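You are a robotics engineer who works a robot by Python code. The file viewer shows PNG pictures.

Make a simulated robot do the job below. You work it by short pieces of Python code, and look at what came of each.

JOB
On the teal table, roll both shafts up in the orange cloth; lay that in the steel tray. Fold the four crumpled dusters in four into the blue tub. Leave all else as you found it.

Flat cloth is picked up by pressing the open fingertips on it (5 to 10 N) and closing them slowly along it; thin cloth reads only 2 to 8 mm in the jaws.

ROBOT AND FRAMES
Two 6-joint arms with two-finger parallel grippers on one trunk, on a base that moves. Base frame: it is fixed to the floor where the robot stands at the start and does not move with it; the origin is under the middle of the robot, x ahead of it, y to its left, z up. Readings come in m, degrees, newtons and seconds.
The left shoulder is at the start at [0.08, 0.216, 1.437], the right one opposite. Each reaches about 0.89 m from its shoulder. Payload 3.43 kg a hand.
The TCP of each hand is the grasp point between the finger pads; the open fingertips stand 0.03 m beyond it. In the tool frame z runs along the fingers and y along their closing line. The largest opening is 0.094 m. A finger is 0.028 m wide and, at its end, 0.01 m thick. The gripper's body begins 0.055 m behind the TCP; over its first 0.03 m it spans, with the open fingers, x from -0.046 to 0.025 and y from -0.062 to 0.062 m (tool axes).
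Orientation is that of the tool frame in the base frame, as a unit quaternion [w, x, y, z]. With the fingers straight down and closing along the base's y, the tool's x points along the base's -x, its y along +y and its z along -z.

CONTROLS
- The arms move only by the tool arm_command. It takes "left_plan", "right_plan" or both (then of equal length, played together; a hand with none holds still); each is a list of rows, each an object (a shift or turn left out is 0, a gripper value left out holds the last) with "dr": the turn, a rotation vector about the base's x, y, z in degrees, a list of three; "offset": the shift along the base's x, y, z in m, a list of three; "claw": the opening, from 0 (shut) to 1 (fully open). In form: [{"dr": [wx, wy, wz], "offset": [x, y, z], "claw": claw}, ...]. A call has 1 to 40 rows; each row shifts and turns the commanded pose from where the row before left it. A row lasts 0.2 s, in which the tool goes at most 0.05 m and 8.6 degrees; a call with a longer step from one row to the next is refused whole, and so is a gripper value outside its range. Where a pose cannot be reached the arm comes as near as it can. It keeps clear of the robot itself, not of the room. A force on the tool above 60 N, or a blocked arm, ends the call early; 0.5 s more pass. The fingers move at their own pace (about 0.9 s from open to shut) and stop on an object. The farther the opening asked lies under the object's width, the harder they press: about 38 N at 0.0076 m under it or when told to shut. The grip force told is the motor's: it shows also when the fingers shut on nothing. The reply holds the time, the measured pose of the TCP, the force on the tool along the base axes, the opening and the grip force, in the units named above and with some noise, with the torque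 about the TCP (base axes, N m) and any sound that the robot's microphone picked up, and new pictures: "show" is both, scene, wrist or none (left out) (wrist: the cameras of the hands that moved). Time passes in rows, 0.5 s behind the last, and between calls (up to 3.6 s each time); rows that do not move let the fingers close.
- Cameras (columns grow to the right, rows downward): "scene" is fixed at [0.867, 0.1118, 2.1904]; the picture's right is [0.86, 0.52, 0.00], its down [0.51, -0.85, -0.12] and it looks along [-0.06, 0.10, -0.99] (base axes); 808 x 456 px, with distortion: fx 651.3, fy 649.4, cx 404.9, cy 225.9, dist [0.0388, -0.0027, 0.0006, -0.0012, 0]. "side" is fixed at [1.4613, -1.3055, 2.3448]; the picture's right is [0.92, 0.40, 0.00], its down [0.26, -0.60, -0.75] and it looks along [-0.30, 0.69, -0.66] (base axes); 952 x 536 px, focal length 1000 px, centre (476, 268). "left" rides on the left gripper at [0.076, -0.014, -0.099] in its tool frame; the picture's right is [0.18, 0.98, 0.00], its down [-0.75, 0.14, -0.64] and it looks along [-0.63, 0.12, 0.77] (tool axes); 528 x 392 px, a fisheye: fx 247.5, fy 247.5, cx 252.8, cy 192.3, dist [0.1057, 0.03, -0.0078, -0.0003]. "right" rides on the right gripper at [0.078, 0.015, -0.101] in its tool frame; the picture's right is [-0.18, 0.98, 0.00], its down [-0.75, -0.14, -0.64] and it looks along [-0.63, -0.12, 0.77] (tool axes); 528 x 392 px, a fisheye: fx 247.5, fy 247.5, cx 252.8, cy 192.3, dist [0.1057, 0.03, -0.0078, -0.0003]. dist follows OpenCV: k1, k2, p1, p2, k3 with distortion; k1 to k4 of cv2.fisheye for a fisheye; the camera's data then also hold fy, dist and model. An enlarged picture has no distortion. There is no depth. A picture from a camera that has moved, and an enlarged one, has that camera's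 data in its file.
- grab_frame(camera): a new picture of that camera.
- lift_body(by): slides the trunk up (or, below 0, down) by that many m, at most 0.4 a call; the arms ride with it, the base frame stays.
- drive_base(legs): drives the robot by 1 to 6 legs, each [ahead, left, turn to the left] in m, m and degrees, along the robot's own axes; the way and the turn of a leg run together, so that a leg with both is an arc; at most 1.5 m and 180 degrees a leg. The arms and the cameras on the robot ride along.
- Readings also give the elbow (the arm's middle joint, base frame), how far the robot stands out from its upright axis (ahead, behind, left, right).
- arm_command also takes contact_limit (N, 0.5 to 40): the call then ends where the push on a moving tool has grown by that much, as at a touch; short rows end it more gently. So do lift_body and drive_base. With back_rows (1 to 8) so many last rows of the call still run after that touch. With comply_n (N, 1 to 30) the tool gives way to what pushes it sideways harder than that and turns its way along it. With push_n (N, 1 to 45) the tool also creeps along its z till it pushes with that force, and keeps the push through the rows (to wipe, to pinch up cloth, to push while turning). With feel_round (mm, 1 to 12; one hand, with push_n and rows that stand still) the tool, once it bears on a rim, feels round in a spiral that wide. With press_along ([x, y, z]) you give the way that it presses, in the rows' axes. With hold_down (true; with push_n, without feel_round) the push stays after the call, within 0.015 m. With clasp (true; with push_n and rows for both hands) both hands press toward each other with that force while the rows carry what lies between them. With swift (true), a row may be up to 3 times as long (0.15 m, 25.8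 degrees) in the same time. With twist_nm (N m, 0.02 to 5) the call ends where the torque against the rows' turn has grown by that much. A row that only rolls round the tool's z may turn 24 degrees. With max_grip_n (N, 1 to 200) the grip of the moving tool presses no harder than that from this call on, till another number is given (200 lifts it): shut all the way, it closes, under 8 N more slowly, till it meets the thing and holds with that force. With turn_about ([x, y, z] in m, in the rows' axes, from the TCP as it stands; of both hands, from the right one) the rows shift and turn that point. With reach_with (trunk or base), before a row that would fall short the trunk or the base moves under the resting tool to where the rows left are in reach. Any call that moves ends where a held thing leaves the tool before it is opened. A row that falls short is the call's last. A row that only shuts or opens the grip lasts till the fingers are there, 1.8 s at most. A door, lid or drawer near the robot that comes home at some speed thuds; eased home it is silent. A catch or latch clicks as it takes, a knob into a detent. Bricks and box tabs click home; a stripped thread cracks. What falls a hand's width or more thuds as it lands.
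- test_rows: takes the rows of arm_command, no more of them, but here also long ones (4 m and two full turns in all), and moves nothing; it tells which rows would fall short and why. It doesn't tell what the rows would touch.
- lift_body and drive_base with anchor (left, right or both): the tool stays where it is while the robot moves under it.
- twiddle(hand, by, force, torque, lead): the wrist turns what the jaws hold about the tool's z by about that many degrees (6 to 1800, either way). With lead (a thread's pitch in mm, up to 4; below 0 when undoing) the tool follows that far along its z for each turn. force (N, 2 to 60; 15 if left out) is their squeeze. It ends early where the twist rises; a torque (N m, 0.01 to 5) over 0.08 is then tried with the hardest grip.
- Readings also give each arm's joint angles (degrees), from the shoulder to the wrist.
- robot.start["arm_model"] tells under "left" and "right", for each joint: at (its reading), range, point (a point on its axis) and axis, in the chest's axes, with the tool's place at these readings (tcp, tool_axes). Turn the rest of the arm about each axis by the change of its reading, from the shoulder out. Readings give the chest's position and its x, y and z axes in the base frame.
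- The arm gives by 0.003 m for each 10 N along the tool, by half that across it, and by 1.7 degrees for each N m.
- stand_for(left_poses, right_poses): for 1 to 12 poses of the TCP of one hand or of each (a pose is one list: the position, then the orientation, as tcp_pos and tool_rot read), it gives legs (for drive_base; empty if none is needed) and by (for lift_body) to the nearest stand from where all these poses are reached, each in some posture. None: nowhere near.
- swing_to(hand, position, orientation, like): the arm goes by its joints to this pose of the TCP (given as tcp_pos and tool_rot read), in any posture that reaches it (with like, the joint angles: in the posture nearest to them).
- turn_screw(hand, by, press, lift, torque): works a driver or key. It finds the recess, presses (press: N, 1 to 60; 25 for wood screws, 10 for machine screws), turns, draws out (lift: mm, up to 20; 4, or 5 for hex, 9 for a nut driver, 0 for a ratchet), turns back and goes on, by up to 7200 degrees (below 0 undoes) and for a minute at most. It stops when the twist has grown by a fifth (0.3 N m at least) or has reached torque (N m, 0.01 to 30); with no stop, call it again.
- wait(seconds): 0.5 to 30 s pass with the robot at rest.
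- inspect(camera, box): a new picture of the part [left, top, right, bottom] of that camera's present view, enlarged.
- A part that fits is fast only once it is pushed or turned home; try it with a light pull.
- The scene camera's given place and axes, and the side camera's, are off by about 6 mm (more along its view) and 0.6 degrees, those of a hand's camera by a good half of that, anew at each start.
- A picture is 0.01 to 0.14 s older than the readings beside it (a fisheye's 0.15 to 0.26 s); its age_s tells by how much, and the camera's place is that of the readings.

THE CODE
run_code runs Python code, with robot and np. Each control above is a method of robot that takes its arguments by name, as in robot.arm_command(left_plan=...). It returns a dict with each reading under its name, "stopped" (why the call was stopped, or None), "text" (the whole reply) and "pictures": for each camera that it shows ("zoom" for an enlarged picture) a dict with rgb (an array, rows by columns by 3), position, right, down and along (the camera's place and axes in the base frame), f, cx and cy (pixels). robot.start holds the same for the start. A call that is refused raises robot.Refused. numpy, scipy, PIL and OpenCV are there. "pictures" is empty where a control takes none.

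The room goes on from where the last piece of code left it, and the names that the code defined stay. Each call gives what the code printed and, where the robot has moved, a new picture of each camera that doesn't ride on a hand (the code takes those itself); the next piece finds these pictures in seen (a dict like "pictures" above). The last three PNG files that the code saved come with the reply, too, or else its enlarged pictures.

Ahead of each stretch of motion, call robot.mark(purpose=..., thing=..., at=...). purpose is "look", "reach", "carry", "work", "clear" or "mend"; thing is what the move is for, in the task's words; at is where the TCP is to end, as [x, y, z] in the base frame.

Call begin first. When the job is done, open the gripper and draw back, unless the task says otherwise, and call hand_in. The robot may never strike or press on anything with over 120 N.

Request:
begin()

```text
The code runs in /workdir/runs/start0.
time_s: 0.0
left_tcp_pos: [0.3297, 0.322, 0.9322]
left_tool_rot: [0.0, 0.0, 1.0, 0.0]
left_force: [0.0, 0.0, 0.0]
left_ft_torque: [0.0, 0.0, 0.0]
left_finger_gap: 0.0939
left_finger_force: 0.0
left_joint angles: [23.1, -12.5, 0.0, 120.3, 0.0, -107.8, -23.0]
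left_elbow: [0.041, 0.199, 1.076]
right_tcp_pos: [0.5485, -0.0099, 0.9945]
right_tool_rot: [0.0, 0.0, 1.0, 0.0]
right_force: [0.0, 0.0, 0.0]
right_ft_torque: [0.0, 0.0, 0.0]
right_finger_gap: 0.0939
right_finger_force: 0.1
right_joint angles: [-23.7, 27.3, 0.0, 81.6, 0.0, -108.8, 23.7]
right_elbow: [0.262, -0.136, 1.132]
trunk travel left (down, up): [-0.769, 0.071]
robot x, y, heading: [0.0027, 0.0023, 0.1]
stands out: [0.6, 0.33, 0.38, 0.31]
chest position: [0.0003, 0.0001, 1.4372]
chest axes: [[1.0, 0.0, -0.0002], [0.0, 1.0, -0.0001], [0.0002, 0.0001, 1.0]]
at 0 s; pictures: scene, side
```

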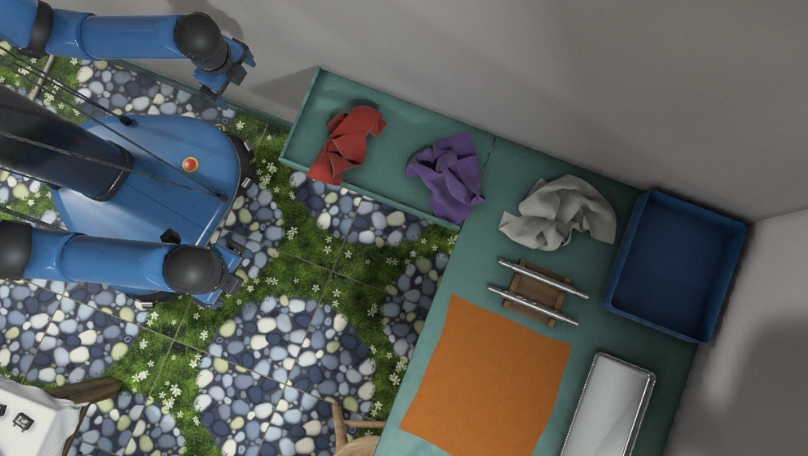

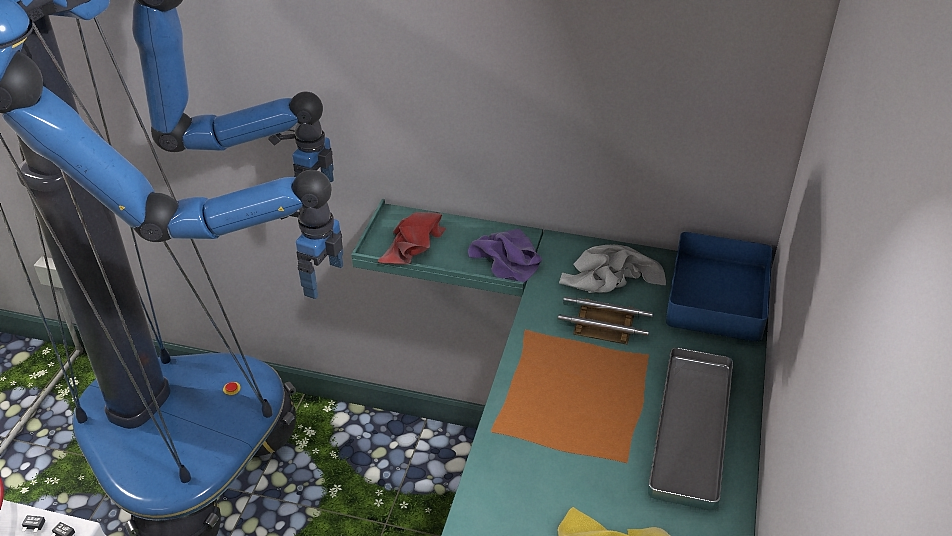

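```python
import numpy as np, cv2, json
from PIL import Image
st=robot.start
print(st.keys())
for k,v in st['pictures'].items():
    print(k,{a:(b if a!='rgb' else b.shape) for a,b in v.items()})
print(json.dumps(st['arm_model'],default=str)[:3000])
def save(p,name):
    Image.fromarray(np.asarray(p['rgb']).astype(np.uint8)).save(name)
r=robot.inspect(camera='scene',box=[260,40,780,456]); print(r['text']); 
z=r['pictures']['zoom']; print({a:(b if a!='rgb' else b.shape) for a,b in z.items()}); save(z,'a.png')
r=robot.inspect(camera='side',box=[330,170,810,536]); z2=r['pictures']['zoom']; save(z2,'b.png')
```

```text
dict_keys(['stopped', 'text', 'time_s', 'left_tcp_pos', 'left_tool_rot', 'left_force', 'left_ft_torque', 'left_finger_gap', 'left_finger_force', 'left_joint angles', 'left_elbow', 'right_tcp_pos', 'right_tool_rot', 'right_force', 'right_ft_torque', 'right_finger_gap', 'right_finger_force', 'right_joint angles', 'right_elbow', 'trunk travel left (down, up)', 'robot x, y, heading', 'stands out', 'chest position', 'chest axes', 'pictures', 'arm_model'])
scene {'position': array([0.867 , 0.1118, 2.1904]), 'right': array([0.8561, 0.5168, 0.    ]), 'down': array([ 0.5132, -0.8503, -0.1167]), 'along': array([-0.0603,  0.0999, -0.9932]), 'f': 651.3, 'cx': 404.9, 'cy': 225.9, 'fy': 649.4, 'dist': array([ 0.0388, -0.0027,  0.0006, -0.0012,  0.    ]), 'model': 'radial', 'age_s': 0.074, 'rgb': (456, 808, 3)}
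right {'position': array([0.4706, 0.0042, 1.0956]), 'right': array([ 0.1838,  0.9829, -0.0013]), 'down': array([ 0.7537, -0.1402,  0.6421]), 'along': array([ 0.631 , -0.119 , -0.7666]), 'f': 247.5, 'cx': 252.8, 'cy': 192.3, 'fy': 247.5, 'dist': array([ 0.1057,  0.03  , -0.0078, -0.0003]), 'model': 'fisheye', 'age_s': 0.241, 'rgb': (392, 528, 3)}
left {'position': array([0.2535, 0.3081, 1.0318]), 'right': array([-1.850e-01,  9.827e-01, -9.000e-04]), 'down': array([0.7536, 0.1425, 0.6417]), 'along': array([ 0.6307,  0.118 , -0.767 ]), 'f': 247.5, 'cx': 252.8, 'cy': 192.3, 'fy': 247.5, 'dist': array([ 0.1057,  0.03  , -0.0078, -0.0003]), 'model': 'fisheye', 'age_s': 0.214, 'rgb': (392, 528, 3)}
side {'position': array([ 1.4613, -1.3055,  2.3448]), 'right': array([0.9174, 0.3979, 0.    ]), 'down': array([ 0.2615, -0.6029, -0.7537]), 'along': array([-0.2999,  0.6915, -0.6572]), 'f': 1000.2, 'cx': 476.0, 'cy': 268.0, 'age_s': 0.082, 'rgb': (536, 952, 3)}
{"left": {"at": [23.06, -12.52, 0.0, 120.34, -0.03, -107.82, -23.05], "range": [[-107.0, 107.0], [-66.0, 124.0], [0.0, 0.0], [2.0, 147.0], [-164.0, 164.0], [-115.0, 115.0], [-172.0, 172.0]], "point": [[0.0797, 0.2155, 0.1021], [0.0797, 0.2155, 0.0002], [0.0581, 0.2063, -0.1059], [0.0407, 0.1989, -0.3616], [0.1402, 0.2413, -0.3657], [0.3293, 0.3218, -0.2996], [0.3293, 0.3218, -0.3696]], "axis": [[-0.0002, -0.0001, 1.0], [0.3917, -0.9201, 0.0], [0.0, 0.0, 0.0], [0.3917, -0.9201, 0.0], [-0.8759, -0.3729, -0.3062], [0.3918, -0.9201, -0.0004], [0.0, -0.0004, 1.0]], "slides": [false, false, false, false, false, false, false], "tcp": [0.3293, 0.3219, -0.5046], "tool_axes": [[-1.0, -0.0003, 0.0], [-0.0003, 1.0, 0.0004], [0.0, 0.0004, -1.0]]}, "right": {"at": [-23.71, 27.28, 0.0, 81.56, 0.0, -108.85, 23.73], "range": [[-107.0, 107.0],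 [-66.0, 124.0], [0.0, 0.0], [2.0, 147.0], [-164.0, 164.0], [-115.0, 115.0], [-172.0, 172.0]], "point": [[0.0797, -0.2157, 0.1021], [0.0797, -0.2157, 0.0002], [0.1254, -0.1957, -0.0964], [0.262, -0.1357, -0.3049], [0.361, -0.0922, -0.3071], [0.5481, -0.01, -0.2373], [0.5481, -0.01, -0.3073]], "axis": [[0.0002, 0.0001, -1.0], [0.4021, -0.9156, 0.0], [0.0, 0.0, 0.0], [0.4021, -0.9156, 0.0], [0.8664, 0.3806, 0.3232], [0.4022, -0.9156, 0.0], [0.0001, 0.0001, -1.0]], "slides": [false, false, false, false, false, false, false], "tcp": [0.5481, -0.01, -0.4423], "tool_axes": [[-1.0, 0.0003, -0.0001], [0.0003, 1.0, 0.0001], [0.0001, 0.0001, -1.0]]}}
1.10 times; it has an f, cx and cy of its own
{'position': array([0.867 , 0.1118, 2.1904]), 'right': array([0.8561, 0.5168, 0.    ]), 'down': array([ 0.5132, -0.8503, -0.1167]), 'along': array([-0.0603,  0.0999, -0.9932]), 'f': 714.3, 'cx': 359.7, 'cy': 203.7, 'age_s': 0.074, 'rgb': (455, 808, 3)}
at 0 s; pictures: a.png, b.png
```

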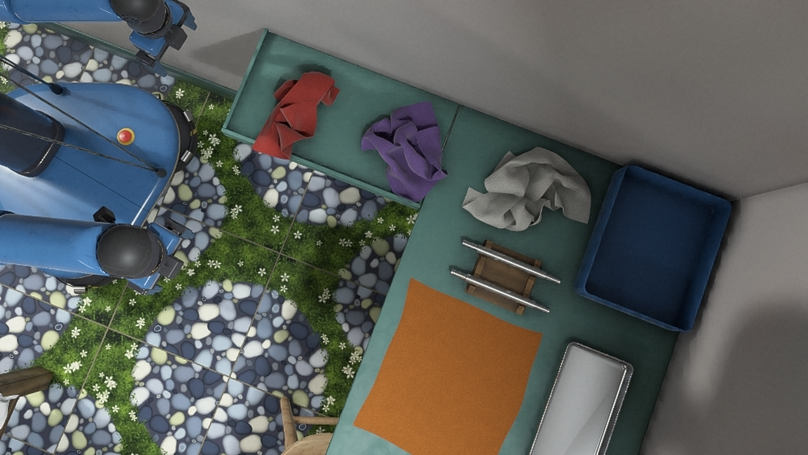

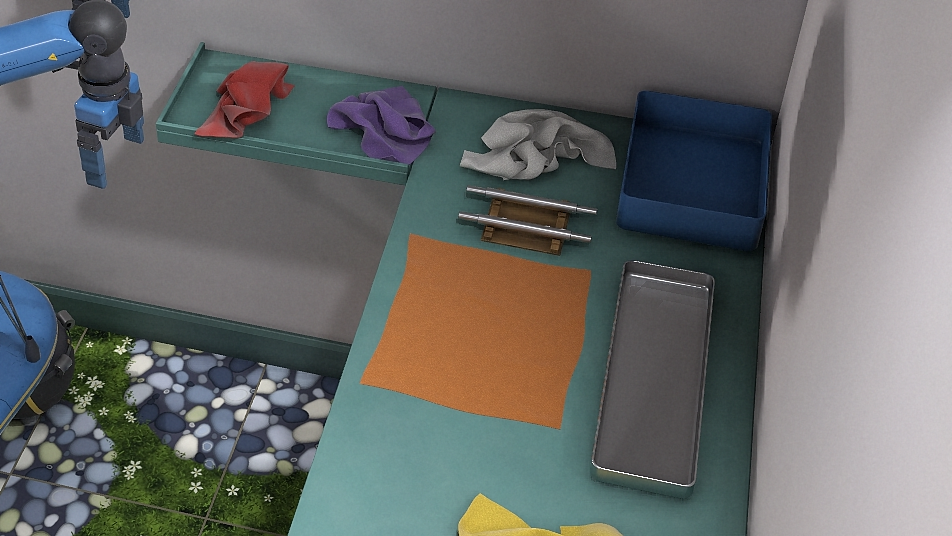

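```python
def ray(p,u,v):
    fx=p['f']; fy=p.get('fy',fx)
    K=np.array([[fx,0,p['cx']],[0,fy,p['cy']],[0,0,1.]])
    pt=np.array([[[u,v]]],float)
    m=p.get('model')
    if m=='fisheye': x,y=cv2.fisheye.undistortPoints(pt,K,np.array(p['dist'],float))[0,0]
    elif m=='radial': x,y=cv2.undistortPoints(pt,K,np.array(p['dist'],float))[0,0]
    else: x,y=(u-p['cx'])/fx,(v-p['cy'])/fy
    d=np.array(p['right'])*x+np.array(p['down'])*y+np.array(p['along'])
    return np.array(p['position'],float),d/np.linalg.norm(d)
def onz(p,u,v,z):
    o,d=ray(p,u,v); return o+d*(z-o[2])/d[2]
def proj(p,P):
    P=np.atleast_2d(np.array(P,float))-np.array(p['position'])
    Q=np.stack([P@np.array(p['right']),P@np.array(p['down']),P@np.array(p['along'])],1)
    fx=p['f']; fy=p.get('fy',fx); m=p.get('model')
    if m=='fisheye':
        r=np.hypot(Q[:,0],Q[:,1])+1e-12; th=np.arctan2(r,Q[:,2]); k=p['dist']
        td=th*(1+k[0]*th**2+k[1]*th**4+k[2]*th**6+k[3]*th**8)
        x=Q[:,0]/r*td; y=Q[:,1]/r*td
    else:
        x=Q[:,0]/Q[:,2]; y=Q[:,1]/Q[:,2]
        if m=='radial':
            k1,k2,p1,p2,k3=p['dist']; r2=x*x+y*y; s=1+k1*r2+k2*r2**2+k3*r2**3
            x,y=x*s+2*p1*x*y+p2*(r2+2*x*x), y*s+p1*(r2+2*y*y)+2*p2*x*y
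    return np.stack([x*fx+p['cx'],y*fy+p['cy']],1)
def tri(*obs):
    A=np.zeros((3,3));b=np.zeros(3); rs=[]
    for p,u,v in obs:
        o,d=ray(p,u,v); M=np.eye(3)-np.outer(d,d); A+=M; b+=M@o; rs.append((o,M))
    X=np.linalg.solve(A,b)
    return X,max(np.linalg.norm(M@(X-o)) for o,M in rs)
def zoom(cam,box,name=None):
    z=robot.inspect(camera=cam,box=[int(b) for b in box])['pictures']['zoom']
    if name: save(z,name)
    return z
np.set_printoptions(precision=4,suppress=True)
S0=st['pictures']['scene']; D0=st['pictures']['side']
for n,a,b in [('c1',(452,294),(525,331)),('c2',(572,345),(648,354)),('c3',(400,428),(492,432)),('shelf',(319,67),(384,200)),('shelf2',(280,160),(352,257)),('seam',(495,137),(543,230)),('shA',(498,260),(564,299)),('shA2',(589,297),(652,315)),('shB',(488,288),(559,318)),('shB2',(579,325),(648,334))]:
    print(n,*tri((S0,*a),(D0,*b)))
zs=zoom('scene',[460,230,620,340],'a.png')
zd=zoom('side',[540,280,680,360],'b.png')
save(st['pictures']['right'],'c.png')
```

```text
c1 [0.9402 0.1771 0.7945] 0.004012090708112699
c2 [1.209  0.2151 0.7976] 0.0049001778902470206
c3 [ 0.9866 -0.1168  0.7985] 0.00579118232126374
shelf [0.4427 0.4544 0.8121] 0.0015538100453018299
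shelf2 [0.4753 0.2341 0.8052] 0.0021083890032428535
seam [0.8492 0.5224 0.7946] 0.0005270732101002997
shA [0.9878 0.289  0.8127] 0.0019652654752371906
shA2 [1.1866 0.3187 0.8138] 0.005114519904263218
shB [0.999  0.2268 0.8127] 0.0025268025190569405
shB2 [1.196  0.2567 0.8152] 0.005925148733811793
at 0 s; pictures: a.png, b.png, c.png
```

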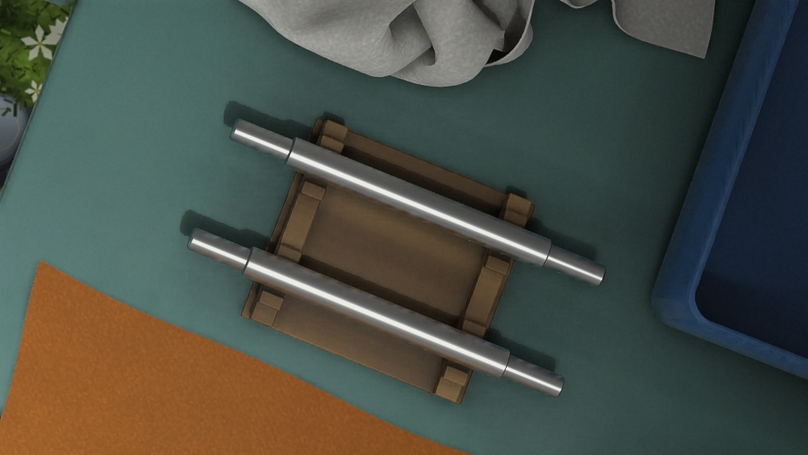

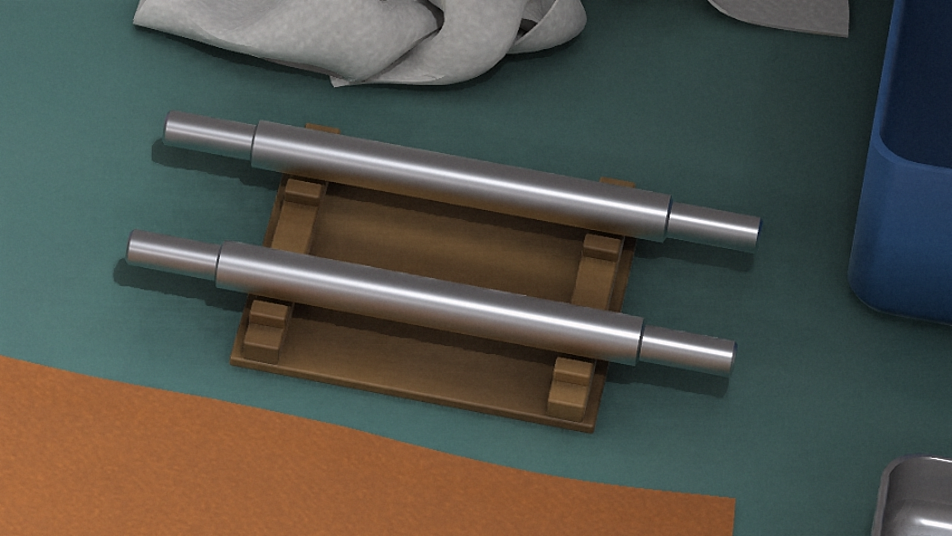

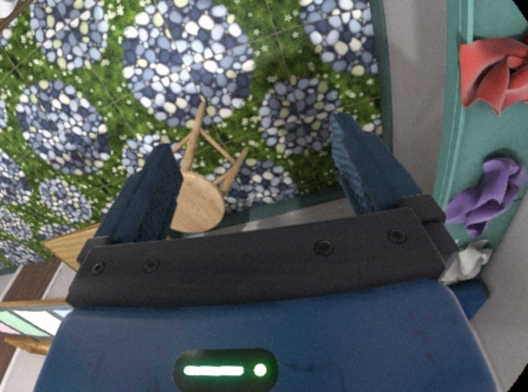

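```python
def ortho(p,z,x0,x1,y0,y1,res=0.002,grid=0.1,name=None):
    # picture: up = +x , left = +y
    xs=np.arange(x1,x0,-res); ys=np.arange(y1,y0,-res)
    X,Y=np.meshgrid(xs,ys,indexing='ij')
    P=np.stack([X.ravel(),Y.ravel(),np.full(X.size,z)],1)
    uv=proj(p,P).astype(np.float32)
    beh=((P-np.array(p['position']))@np.array(p['along']))<=0.01
    uv[beh]=-10
    im=cv2.remap(np.asarray(p['rgb']).astype(np.uint8),uv[:,0].reshape(X.shape),uv[:,1].reshape(X.shape),cv2.INTER_CUBIC)
    im=np.ascontiguousarray(im)
    if grid:
        ov=im.copy()
        for gx in np.arange(np.ceil(x0/grid)*grid,x1,grid):
            r=int(round((x1-gx)/res)); cv2.line(ov,(0,r),(im.shape[1],r),(255,255,255),1)
        for gy in np.arange(np.ceil(y0/grid)*grid,y1,grid):
            c=int(round((y1-gy)/res)); cv2.line(ov,(c,0),(c,im.shape[0]),(255,255,255),1)
        im=cv2.addWeighted(ov,0.3,im,0.7,0)
        for gx in np.arange(np.ceil(x0/grid)*grid,x1,grid):
            r=int(round((x1-gx)/res)); cv2.putText(im,'%.2f'%gx,(2,r-2),cv2.FONT_HERSHEY_SIMPLEX,0.38,(255,255,0),1)
        for gy in np.arange(np.ceil(y0/grid)*grid,y1,grid):
            c=int(round((y1-gy)/res)); cv2.putText(im,'%.2f'%gy,(c+2,11),cv2.FONT_HERSHEY_SIMPLEX,0.38,(0,255,255),1)
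    if name: Image.fromarray(im).save(name)
    return im
ortho(S0,0.795,0.2,1.7,-0.6,0.8,0.0016,name='a.png')
ortho(D0,0.795,0.2,1.7,-0.6,0.8,0.0016,name='b.png')
R0=st['pictures']['right']
ortho(R0,0.0,-0.5,2.0,-1.8,0.8,0.003,grid=0.2,name='c.png')
```

```text
at 0 s; pictures: a.png, b.png, c.png
```

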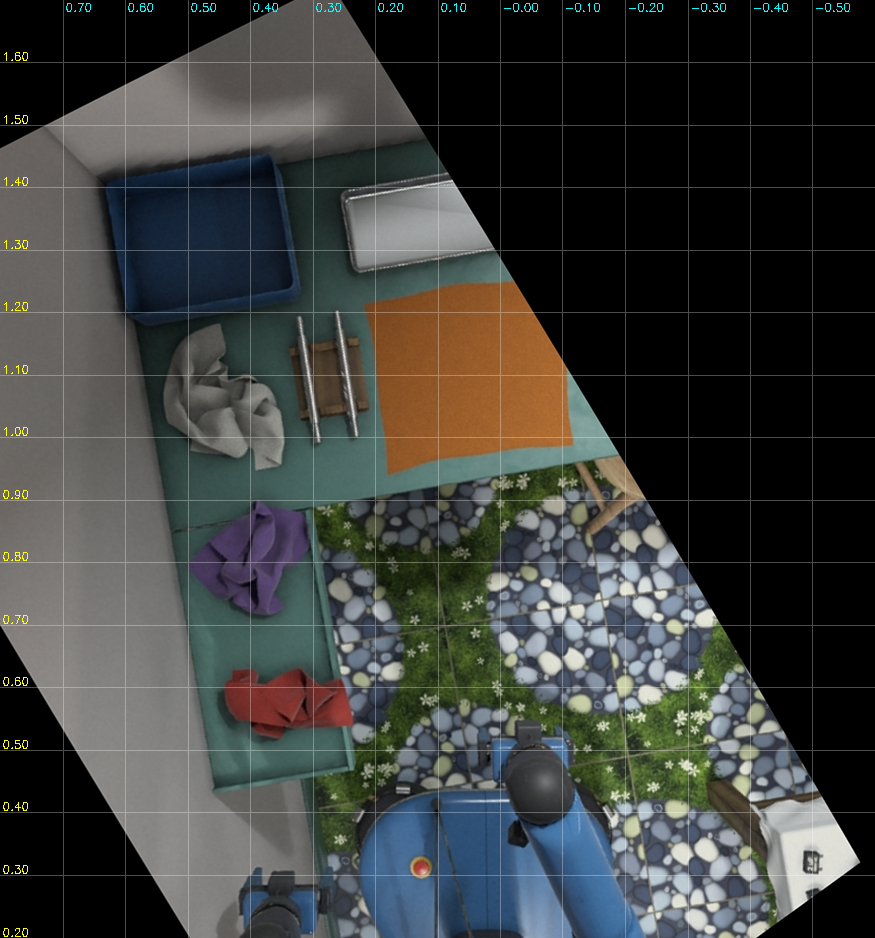

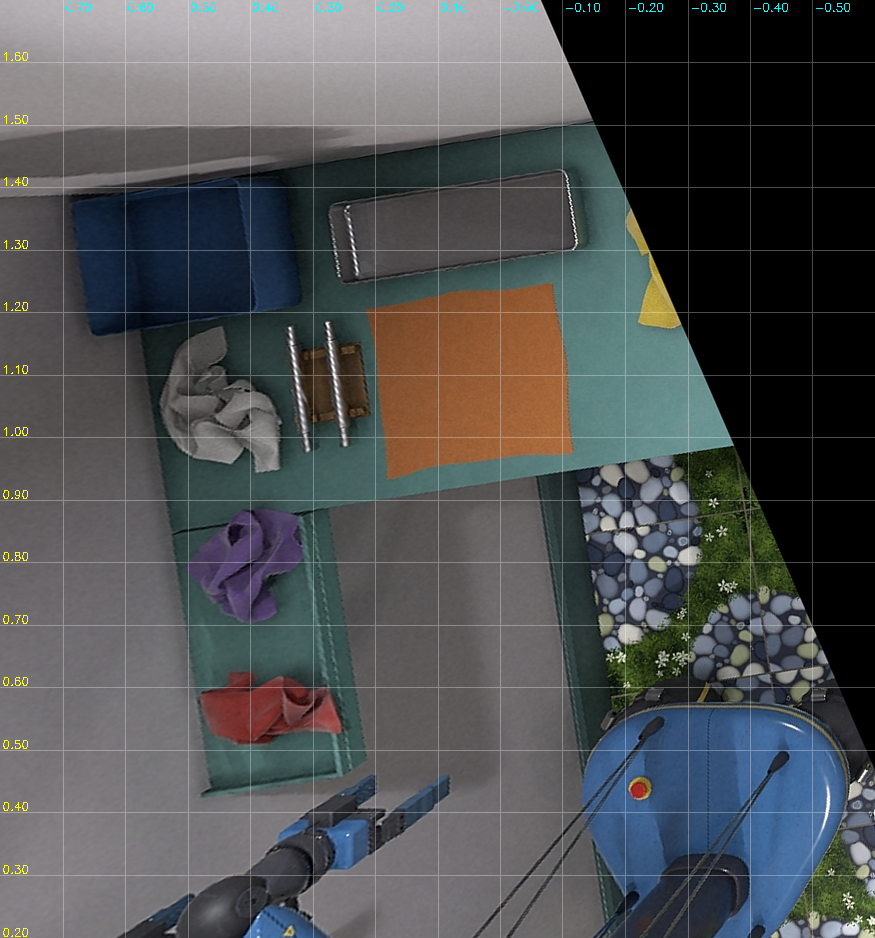

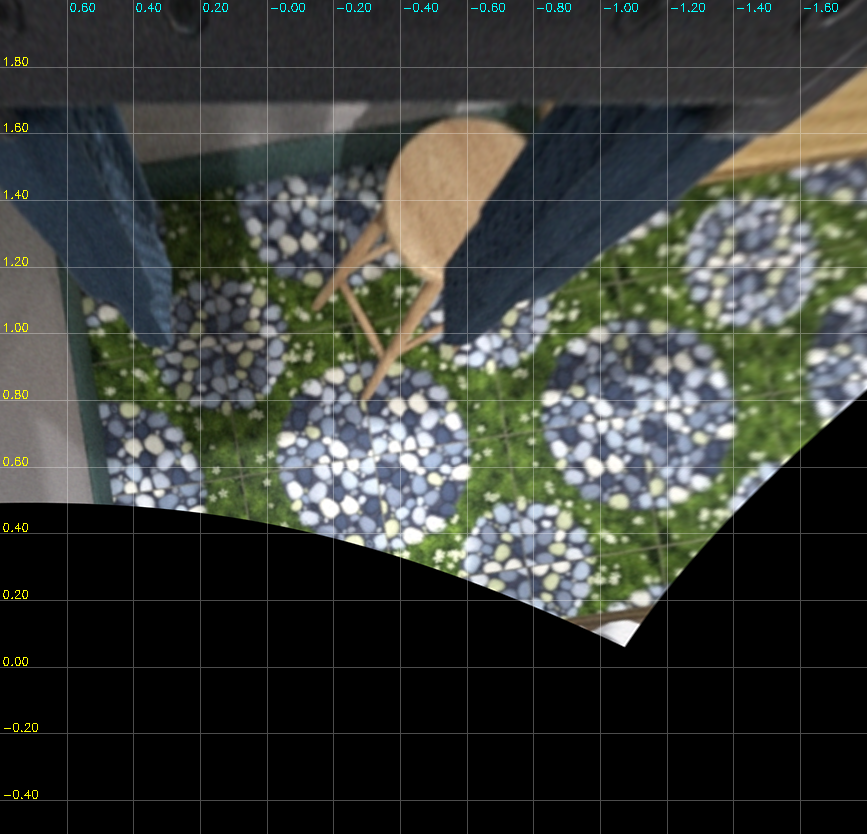

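```python
for n,a,b in [('estop',(190,164),(232,388)),('cabFL',(222,197),(266,410)),('cabRL',(127,121),(165,356))]:
    print(n,*tri((S0,*a),(D0,*b)))
ortho(S0,0.12,-0.6,1.4,-0.8,0.6,0.002,name='a.png')
z=zoom('scene',[290,90,500,230],'b.png')
z=zoom('scene',[480,160,640,260],'c.png')
```

```text
estop [0.1085 0.1323 0.2862] 0.0025271647993897013
cabFL [0.2437 0.0971 0.2938] 0.004279191337691903
cabRL [-0.1144  0.1441  0.3074] 0.006171031801406326
at 0 s; pictures: a.png, b.png, c.png
```

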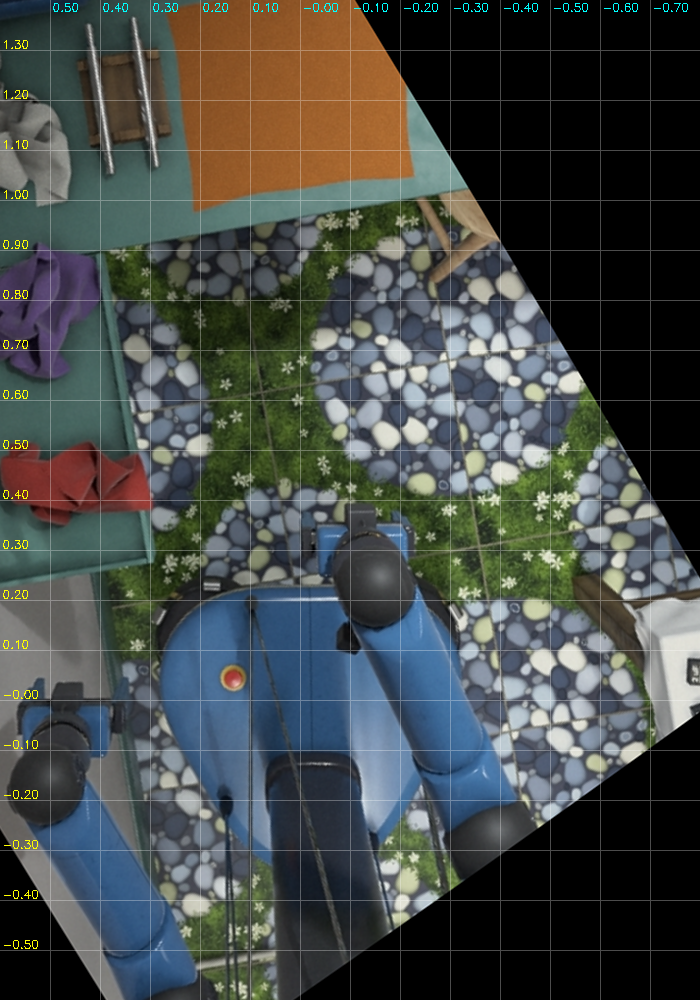

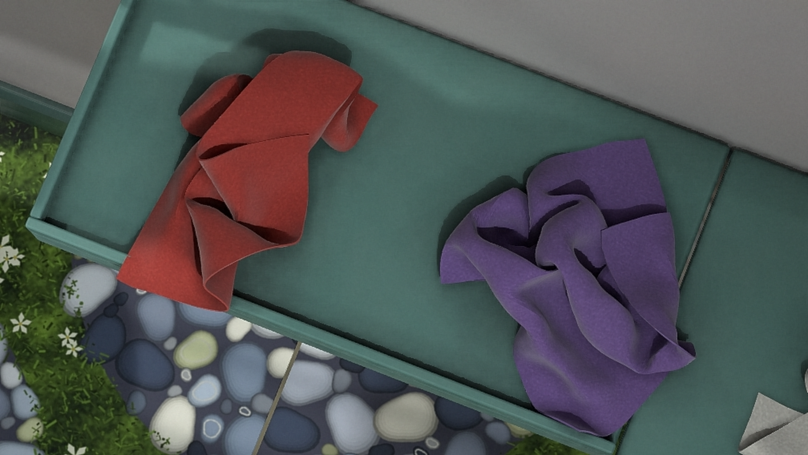

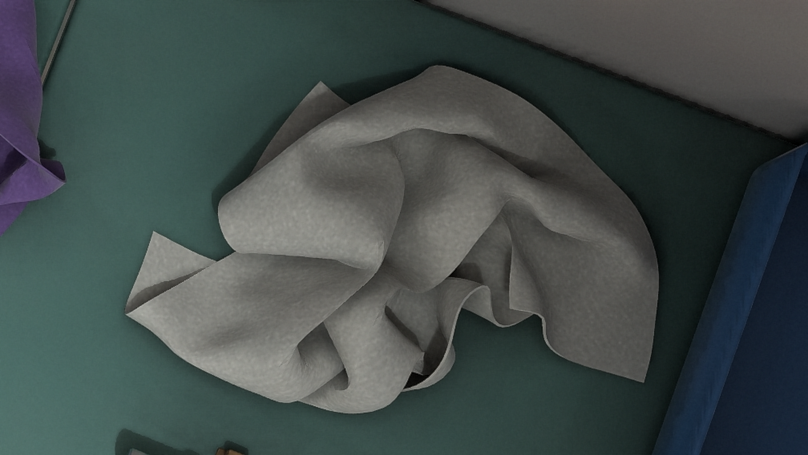

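```python
zs=zoom('scene',[300,370,440,456],'a.png')
zr=zoom('right',[130,80,300,250],'b.png')
print({a:(b if a!='rgb' else b.shape) for a,b in zr.items()})
# table frame from edges
for n,pts in [('front scene',[(461,228),(376,455)]),]:
    P=[onz(S0,*q,0.795) for q in pts]; d=P[1]-P[0]; print(n,P,np.degrees(np.arctan2(d[0],-d[1])))
for n,pts in [('front side',[(523,292),(443,535)]),('back side',[(768,340),(756,535)])]:
    P=[onz(D0,*q,0.795) for q in pts]; d=P[1]-P[0]; print(n,P,np.degrees(np.arctan2(d[0],-d[1])))
save(st['pictures']['left'],'c.png')
```

```text
{'position': array([0.4706, 0.0042, 1.0956]), 'right': array([ 0.1838,  0.9829, -0.0013]), 'down': array([ 0.7537, -0.1402,  0.6421]), 'along': array([ 0.631 , -0.119 , -0.7666]), 'f': 700.4, 'cx': 386.2, 'cy': 352.9, 'age_s': 0.241, 'rgb': (528, 528, 3)}
front scene [array([0.8882, 0.3108, 0.795 ]), array([ 0.9778, -0.1866,  0.795 ])] 10.20824662738266
front side [array([0.8864, 0.2912, 0.795 ]), array([ 0.9912, -0.3713,  0.795 ])] 8.994642370535173
back side [array([1.4324, 0.3593, 0.795 ]), array([ 1.5096, -0.1465,  0.795 ])] 8.668182539134103
at 0 s; pictures: a.png, b.png, c.png
```

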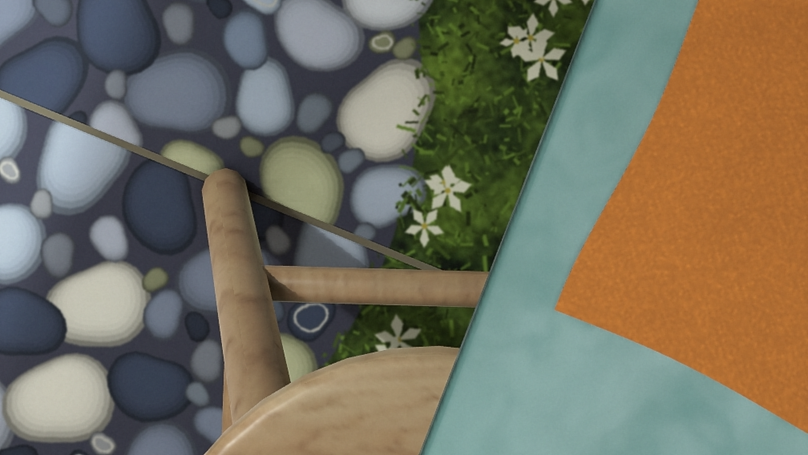

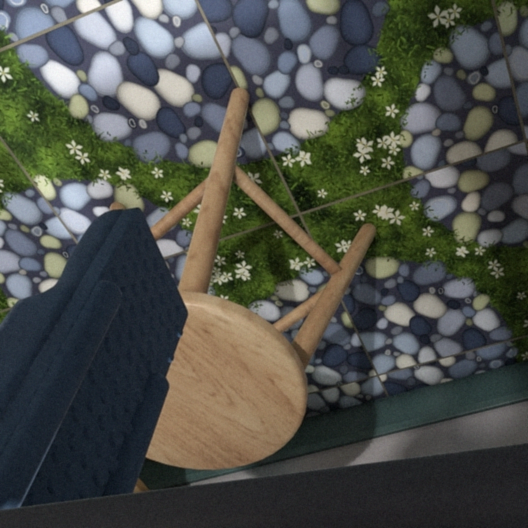

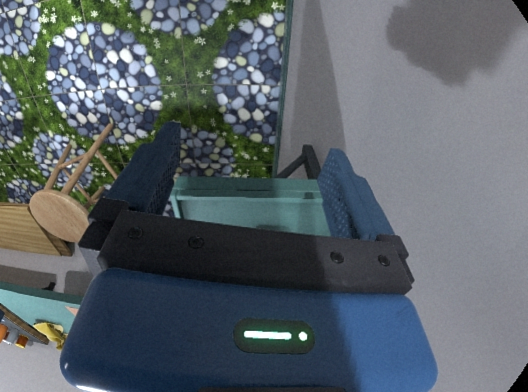

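```python
TH=np.radians(9.0); U=np.array([np.cos(TH),np.sin(TH),0]); V=np.array([-np.sin(TH),np.cos(TH),0]); Z=np.array([0,0,1.])
RT=np.stack([U,V,Z],1)
def B(u,v,z): return u*U+v*V+z*Z
def T(P): return np.array(P)@RT
print('foot1',T(onz(zs,224,185,0.01)),T(onz(zr,240,95,0.01)))
print('foot2',T(onz(zr,368,230,0.01)),'foot3',T(onz(zr,118,205,0.01)))
print('rung',T(tri((zs,268,283),(zr,238,172))[0]))
for q in [(461,228),(376,455),(495,137),(319,67),(280,160)]: print(q,T(onz(S0,*q,0.795)))
zl=zoom('left',[0,270,110,380],'a.png')
zl2=zoom('left',[150,130,350,260],'b.png')
zb=zoom('side',[60,330,320,536],'c.png')
```

```text
foot1 [ 0.7914 -0.4167  0.01  ] [ 0.7562 -0.4143  0.01  ]
foot2 [ 1.0447 -0.3111  0.01  ] foot3 [ 0.8551 -0.6989  0.01  ]
rung [ 0.8399 -0.4452  0.0906]
(461, 228) [0.9259 0.168  0.795 ]
(376, 455) [ 0.9365 -0.3373  0.795 ]
(495, 137) [0.9209 0.3832 0.795 ]
(319, 67) [0.5022 0.3843 0.795 ]
(280, 160) [0.5055 0.1586 0.795 ]
at 0 s; pictures: a.png, b.png, c.png
```

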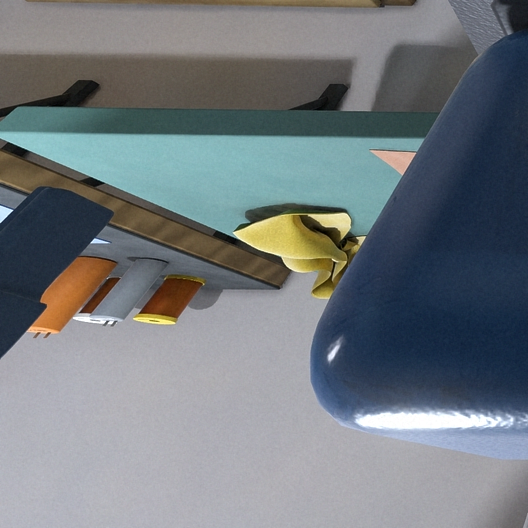

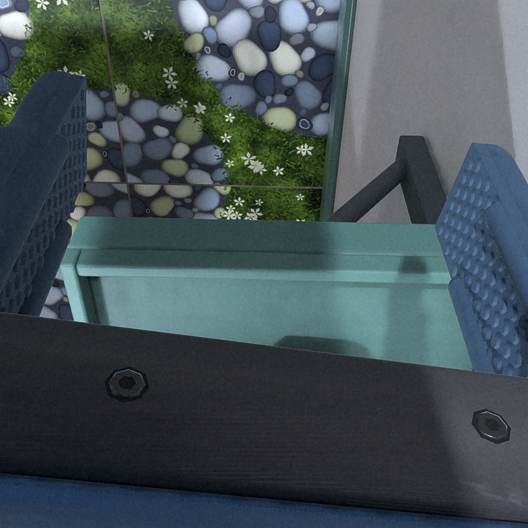

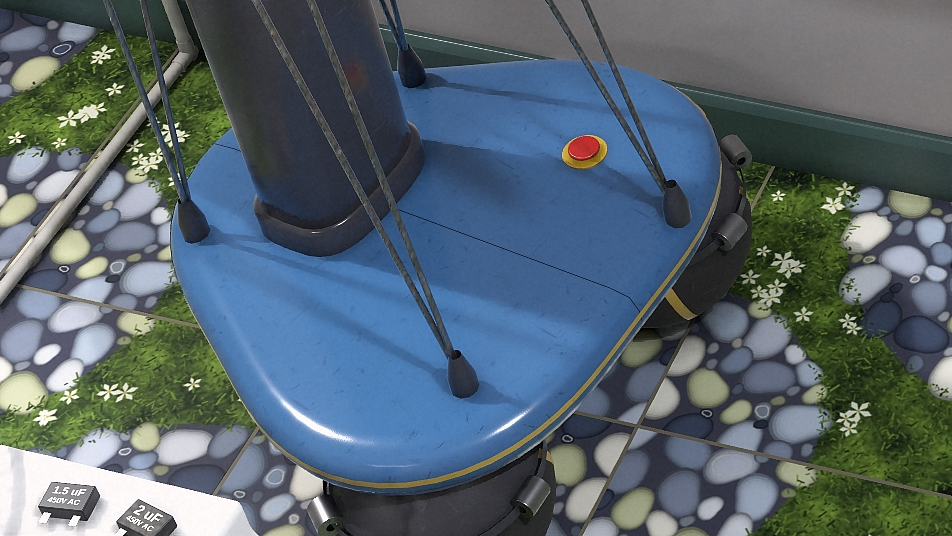

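```python
from scipy.spatial.transform import Rotation as Rot, Slerp
from scipy.interpolate import PchipInterpolator, CubicHermiteSpline
def q2R(q): return Rot.from_quat([q[1],q[2],q[3],q[0]])
def R2q(R):
    x,y,z,w=R.as_quat(); return [float(w),float(x),float(y),float(z)]
RTr=Rot.from_matrix(RT); Rdown=Rot.from_matrix(np.diag([-1.,1,-1]))
def ori(yaw=0,tilt=0,toward=0):
    """table-frame orientation; fingers lean by tilt so that they point toward azimuth 'toward' (0=+u, 90=+v)"""
    a=np.radians(toward); ax=np.array([np.sin(a),-np.cos(a),0])
    return Rot.from_rotvec(ax*np.radians(tilt))*Rot.from_euler('z',yaw,degrees=True)*Rdown
last=dict(st)
def upd(r):
    for k,v in r.items():
        if k!='pictures': last[k]=v
    return r
def pose(h): return T(last[h+'_tcp_pos']), RTr.inv()*q2R(last[h+'_tool_rot'])
def chest():
    c=T(last['chest position']); A=RT.T@np.array(last['chest axes']).T
    return c,A
def ik(h,p,R,c=None,A=None):
    if c is None: c,A=chest()
    s=1 if h=='left' else -1
    Rm=A.T@R.as_matrix(); pl=A.T@(p-c); w=pl-0.205*Rm[:,2]; sh=np.array([0.0797,0.2156*s,0]); d=w-sh
    a1=np.arctan2(d[1],d[0]); r=np.hypot(d[0],d[1])
    if abs(a1)>np.radians(107): a1-=np.sign(a1)*np.pi; r=-r
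    L1,L2=0.3643,0.3198; D=np.hypot(r,d[2]); short=max(0,D-0.683); D=min(D,0.683)
    base=np.arctan2(r,-d[2]); a=base-np.arccos((L1*L1+D*D-L2*L2)/(2*L1*D)); f=base+np.arccos((L2*L2+D*D-L1*L1)/(2*L2*D))
    j2=np.degrees(a)-5.84; j4=np.degrees(f)+6.64-j2
    e1=np.array([np.cos(a1),np.sin(a1),0]); el=sh+L1*(np.sin(a)*e1-np.cos(a)*Z)
    ff=np.radians(j2+j4); fa=np.sin(ff)*e1-np.cos(ff)*Z; n=np.cross(e1,Z)  # pitch axis
    dn=np.cross(fa,n)
    t=Rm[:,2]; j6=-np.degrees(np.arccos(np.clip(t@fa,-1,1)))
    j5=np.degrees(np.arctan2(t@n,t@dn))
    n6=Rot.from_rotvec(-fa*np.radians(j5)).apply(n)
    if abs(n6@t)>1e-3: n6=Rot.from_rotvec(fa*np.radians(j5)).apply(n); j5=-j5
    y0=-n6; j7=np.degrees(np.arctan2(np.cross(y0,Rm[:,1])@(-t),y0@Rm[:,1]))
    return dict(j=np.array([np.degrees(a1)*s,j2,j4,j5*s,j6,j7*s]),elbow=c+A@el,wrist=c+A@w,short=short)
for h in ['left','right']: print(ik(h,*pose(h)),last[h+'_joint angles'],T(last[h+'_elbow']))
def traj(h,wps,ns,ease=True):
    p0,R0_=pose(h); P=[p0]; Rs=[R0_]; C=[None]
    for w in wps:
        P.append(P[-1] if w[0] is None else np.array(w[0],float)); Rs.append(Rs[-1] if (len(w)<2 or w[1] is None) else w[1]); C.append(w[2] if len(w)>2 else None)
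    t=np.concatenate([[0],np.cumsum(ns)]); tt=np.arange(0,t[-1]+1)
    P=np.array(P)
    if len(P)>2 and ease:
        d=PchipInterpolator(t,P).derivative()(t); d[0]=(P[1]-P[0])/ns[0]*0.6; d[-1]=(P[-1]-P[-2])/ns[-1]*0.4
        pp=CubicHermiteSpline(t,P,d)(tt)
    else: pp=np.stack([np.interp(tt,t,P[:,k]) for k in range(3)],1)
    rr=Slerp(t,Rot.concatenate(Rs))(tt)
    cl=[None]*len(tt)
    for i,c in enumerate(C):
        if c is not None: cl[t[i-1]+1]=c
    return pp,rr,cl
def torows(pp,rr,cl):
    rows=[]
    for i in range(1,len(pp)):
        row={'offset':[float(x) for x in RT@(pp[i]-pp[i-1])],'dr':[float(x) for x in RT@(rr[i]*rr[i-1].inv()).as_rotvec(degrees=True)]}
        if cl[i] is not None: row['claw']=float(np.clip(cl[i]/0.094,0,1))
        rows.append(row)
    return rows
def plan(L=None,R=None,speed=0.17,rate=36,ns=None,ease=True):
    H={h:w for h,w in (('left',L),('right',R)) if w}
    k=len(next(iter(H.values())))
    sp=np.broadcast_to(speed,(k,))
    if ns is None:
        ns=np.ones(k,int)
        for h,wps in H.items():
            p,Rr=pose(h)
            for i,w in enumerate(wps):
                p2=p if w[0] is None else np.array(w[0],float); R2=Rr if (len(w)<2 or w[1] is None) else w[1]
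                ns[i]=max(ns[i],int(np.ceil(np.linalg.norm(p2-p)/(sp[i]*0.2)-1e-6)),int(np.ceil(np.degrees((R2*Rr.inv()).magnitude())/(rate*0.2)-1e-6)))
                p,Rr=p2,R2
    ns=np.array(ns)
    for it in range(30):
        tr={h:traj(h,w,ns,ease) for h,w in H.items()}
        bad=set()
        for h,(pp,rr,cl) in tr.items():
            s=np.linalg.norm(np.diff(pp,axis=0),axis=1)
            for i in np.where(s>0.049)[0]: bad.add(int(np.searchsorted(np.cumsum(ns),i+1)))
        if not bad: break
        for b in bad: ns[b]+=1
    return tr,ns
def audit(tr,c=None,A=None):
    for h,(pp,rr,cl) in tr.items():
        I=[ik(h,p,r,c,A) for p,r in zip(pp,rr)]; J=np.array([i['j'] for i in I]); E=np.array([i['elbow'] for i in I]); W=np.array([i['wrist'] for i in I])
        print(h,'n',len(pp)-1,'jmin',J.min(0).round(0),'jmax',J.max(0).round(0),'short %.3f'%max(i['short'] for i in I),'elbow zmin %.3f vmax %.3f'%(E[:,2].min(),E[:,1].max()),'wrist vmax %.3f umax %.3f zmin %.3f'%(W[:,1].max(),W[:,0].max(),W[:,2].min()))
def rep(r=None):
    for h in ['left','right']:
        p,Rr=pose(h); print(h,p.round(4),'z',Rr.as_matrix()[:,2].round(2),'F',T(last[h+'_force']).round(1),'gap',last[h+'_finger_gap'],'grip',last[h+'_finger_force'])
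    if r is not None and r.get('stopped'): print('STOPPED:',r['stopped'])
    if r is not None:
        for l in r['text'].split('\n'):
            if not any(l.startswith(k) for k in ('left_','right_','time_s','trunk travel','robot x','stands out','chest ')) and l.strip(): print('  >',l)
def go(L=None,R=None,speed=0.17,rate=36,ns=None,dry=False,ease=True,quiet=False,**kw):
    tr,ns=plan(L,R,speed,rate,ns,ease)
    args={h+'_plan':torows(*t) for h,t in tr.items()}
    n=int(sum(ns))
    if dry:
        audit(tr); print('rows',ns)
        if n<=40: print(robot.test_rows(**args)['text'])
        return
    for i in range(0,n,40):
        r=upd(robot.arm_command(**{k:v[i:i+40] for k,v in args.items()},**kw))
        if r['stopped']: break
    if not quiet or r['stopped']: rep(r)
    return r
def mark(purpose,thing,at): robot.mark(purpose=purpose,thing=thing,at=[float(x) for x in B(*at)])
# ready pose (given relative to the robot as it stands now)
R9=Rot.from_euler('z',-9,degrees=True)
Lr=[(T([0.46,0.11,0.96]),R9*ori(0),0.045)]; Rr_=[(T([0.42,-0.22,0.96]),R9*ori(90),0.05)]
go(Lr,Rr_,dry=True)
a,_=tri((zs,224,185),(zr,240,95)); print(T(a))
```

```text
{'j': array([  23.0608,  -12.5068,  120.3137,   -0.0008, -107.7941,  -23.0611]), 'elbow': array([0.0717, 0.1902, 1.0753]), 'wrist': array([0.376 , 0.2665, 1.1372]), 'short': 0} [23.1, -12.5, 0.0, 120.3, 0.0, -107.8, -23.0] [0.0716 0.1901 1.076 ]
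{'j': array([ -23.6944,   27.2864,   81.5382,    0.0007, -108.8118,   23.6947]), 'elbow': array([ 0.2378, -0.1749,  1.1321]), 'wrist': array([ 0.5402, -0.0956,  1.1995]), 'short': 0} [-23.7, 27.3, 0.0, 81.6, 0.0, -108.8, 23.7] [ 0.2375 -0.1753  1.132 ]
left n 13 jmin [ -16.  -13.  104.   -0. -112.  -23.] jmax [  23.    8.  120.   -0. -108.   16.] short 0.000 elbow zmin 1.073 vmax 0.201 wrist vmax 0.266 umax 0.472 zmin 1.137
right n 13 jmin [ -24.   -1.   82.    0. -114.  -91.] jmax [   1.   27.  114.    0. -109.   24.] short 0.000 elbow zmin 1.074 vmax -0.175 wrist vmax -0.096 umax 0.540 zmin 1.165
rows [13]
every row is in reach
[ 0.7852 -0.4402 -0.0899]
at 0 s; pictures: scene, side
```

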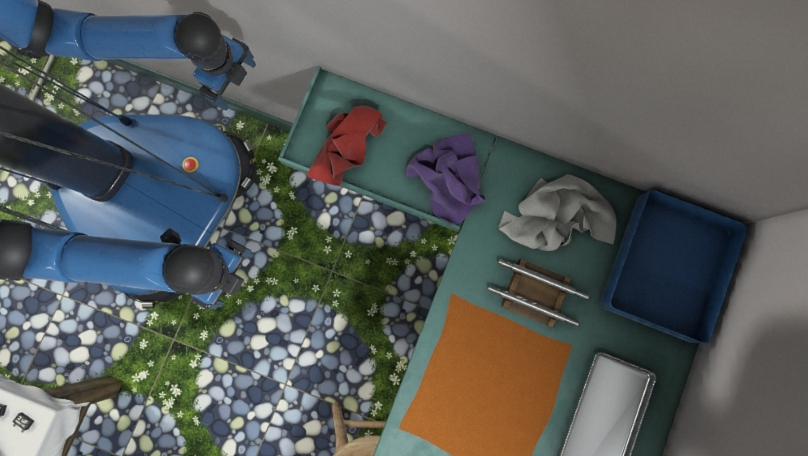

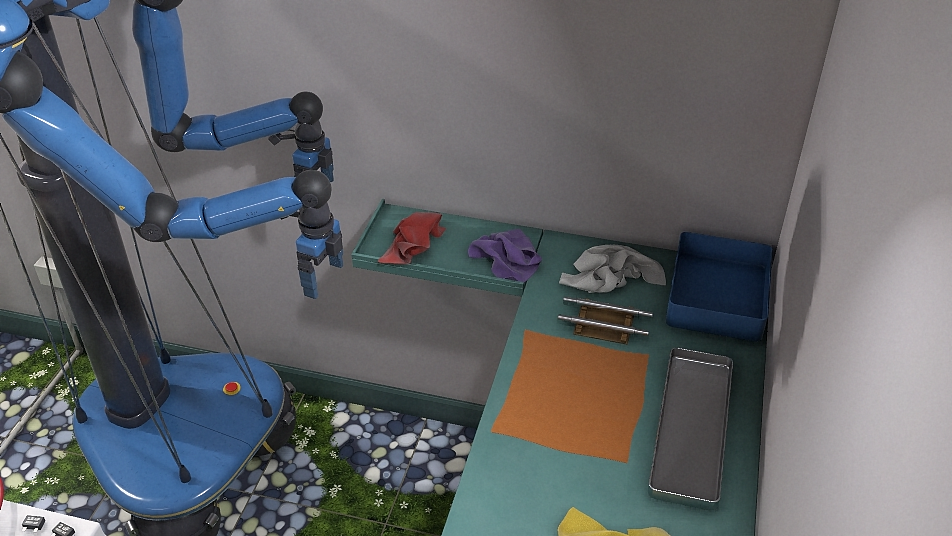

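```python
Z0={}
Z0['s_shaft']=zoom('scene',[470,245,610,335]); Z0['d_shaft']=zoom('side',[540,280,680,360])
Z0['s_red']=zoom('scene',[280,95,420,195]); Z0['s_pur']=zoom('scene',[380,120,520,230]); Z0['s_gre']=zoom('scene',[480,160,640,260])
Z0['s_tub']=zoom('scene',[570,175,790,355]); Z0['s_cloth']=zoom('scene',[380,280,680,456])
Z0['d_shelf']=zoom('side',[345,185,555,300],'a.png'); Z0['d_gre']=zoom('side',[535,225,685,305])
Z0['d_tub']=zoom('side',[630,220,810,350],'b.png'); Z0['d_cloth']=zoom('side',[470,320,780,536],'c.png')
Z0['l_yel']=zl
```

```text
at 0 s; pictures: a.png, b.png, c.png
```

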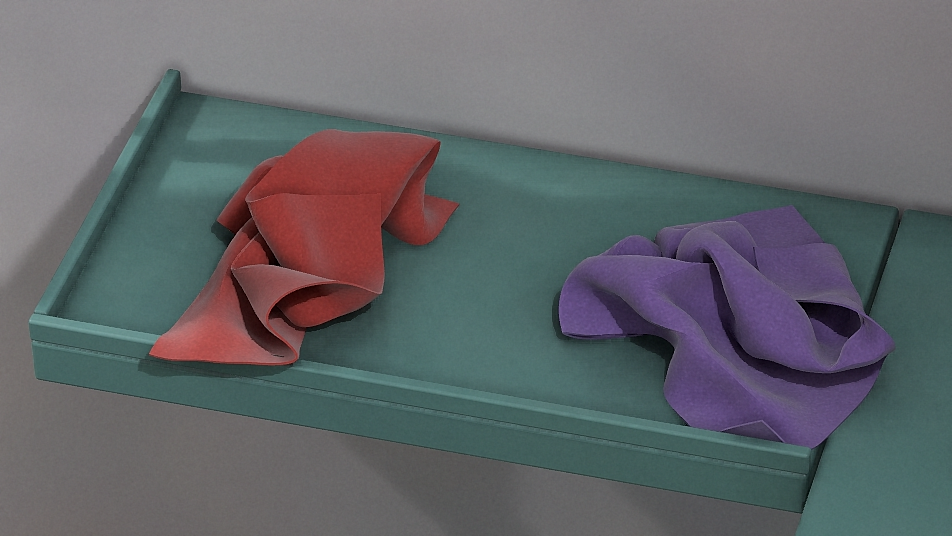

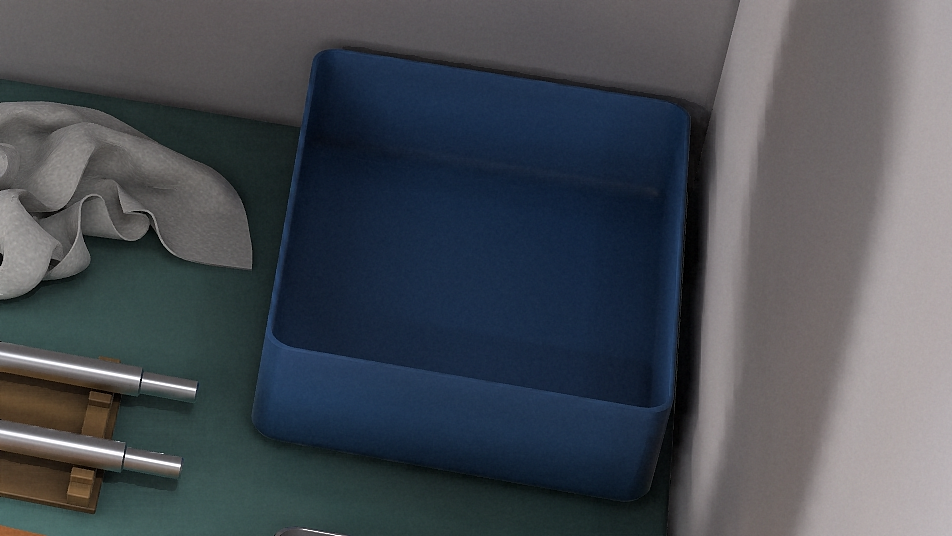

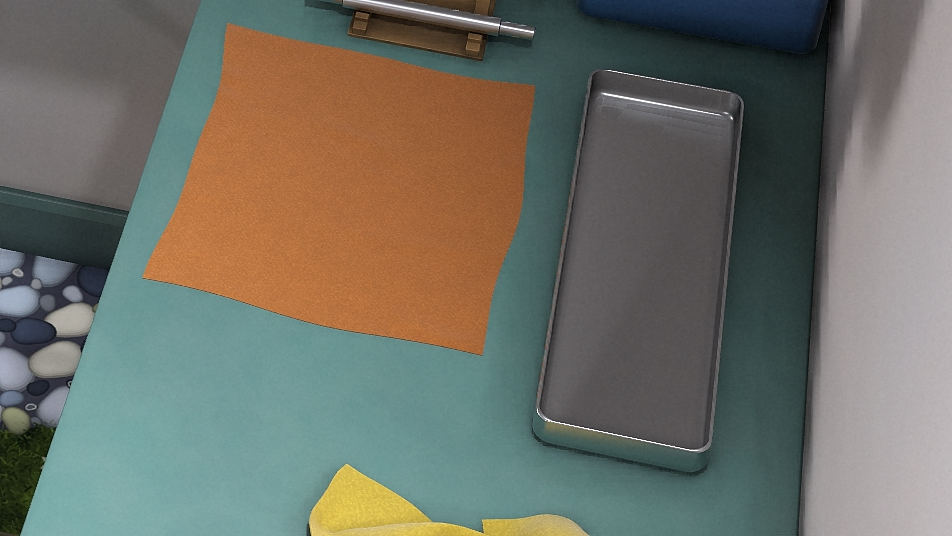

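```python
mark('reach','first shaft',(1.11,0.075,0.96))
go(Lr,Rr_,speed=0.22,rate=40)
r=upd(robot.drive_base(legs=[[0.648,0.019,8.9]])); rep(r)
print(last['robot x, y, heading'],T(last['chest position']),last['stands out'])
```

```text
left [0.472  0.0366 0.9596] z [-0.  0. -1.] F [-0.6 -1.6  0.7] gap 0.0453 grip 0.0
right [ 0.3801 -0.2826  0.96  ] z [-0.  0. -1.] F [-0.1  2.5  1.3] gap 0.0495 grip 0.0
  > left joints allow a turn about the tool's z of: [180.0, -150.0]
  > right joints allow a turn about the tool's z of: [260.0, -80.0]
left [1.1158 0.0793 0.9596] z [-0.  0. -1.] F [ 0.6 -1.4  0.5] gap 0.0453 grip 0.0
right [ 1.0764 -0.2501  0.9594] z [-0.01  0.   -1.  ] F [-0.6 -0.8  0.3] gap 0.0495 grip 0.1
[0.6514, 0.0694, 9.1] [ 0.6562 -0.0318  1.4371] [0.51, 0.36, 0.31, 0.32]
at 9 s; pictures: scene, side
```

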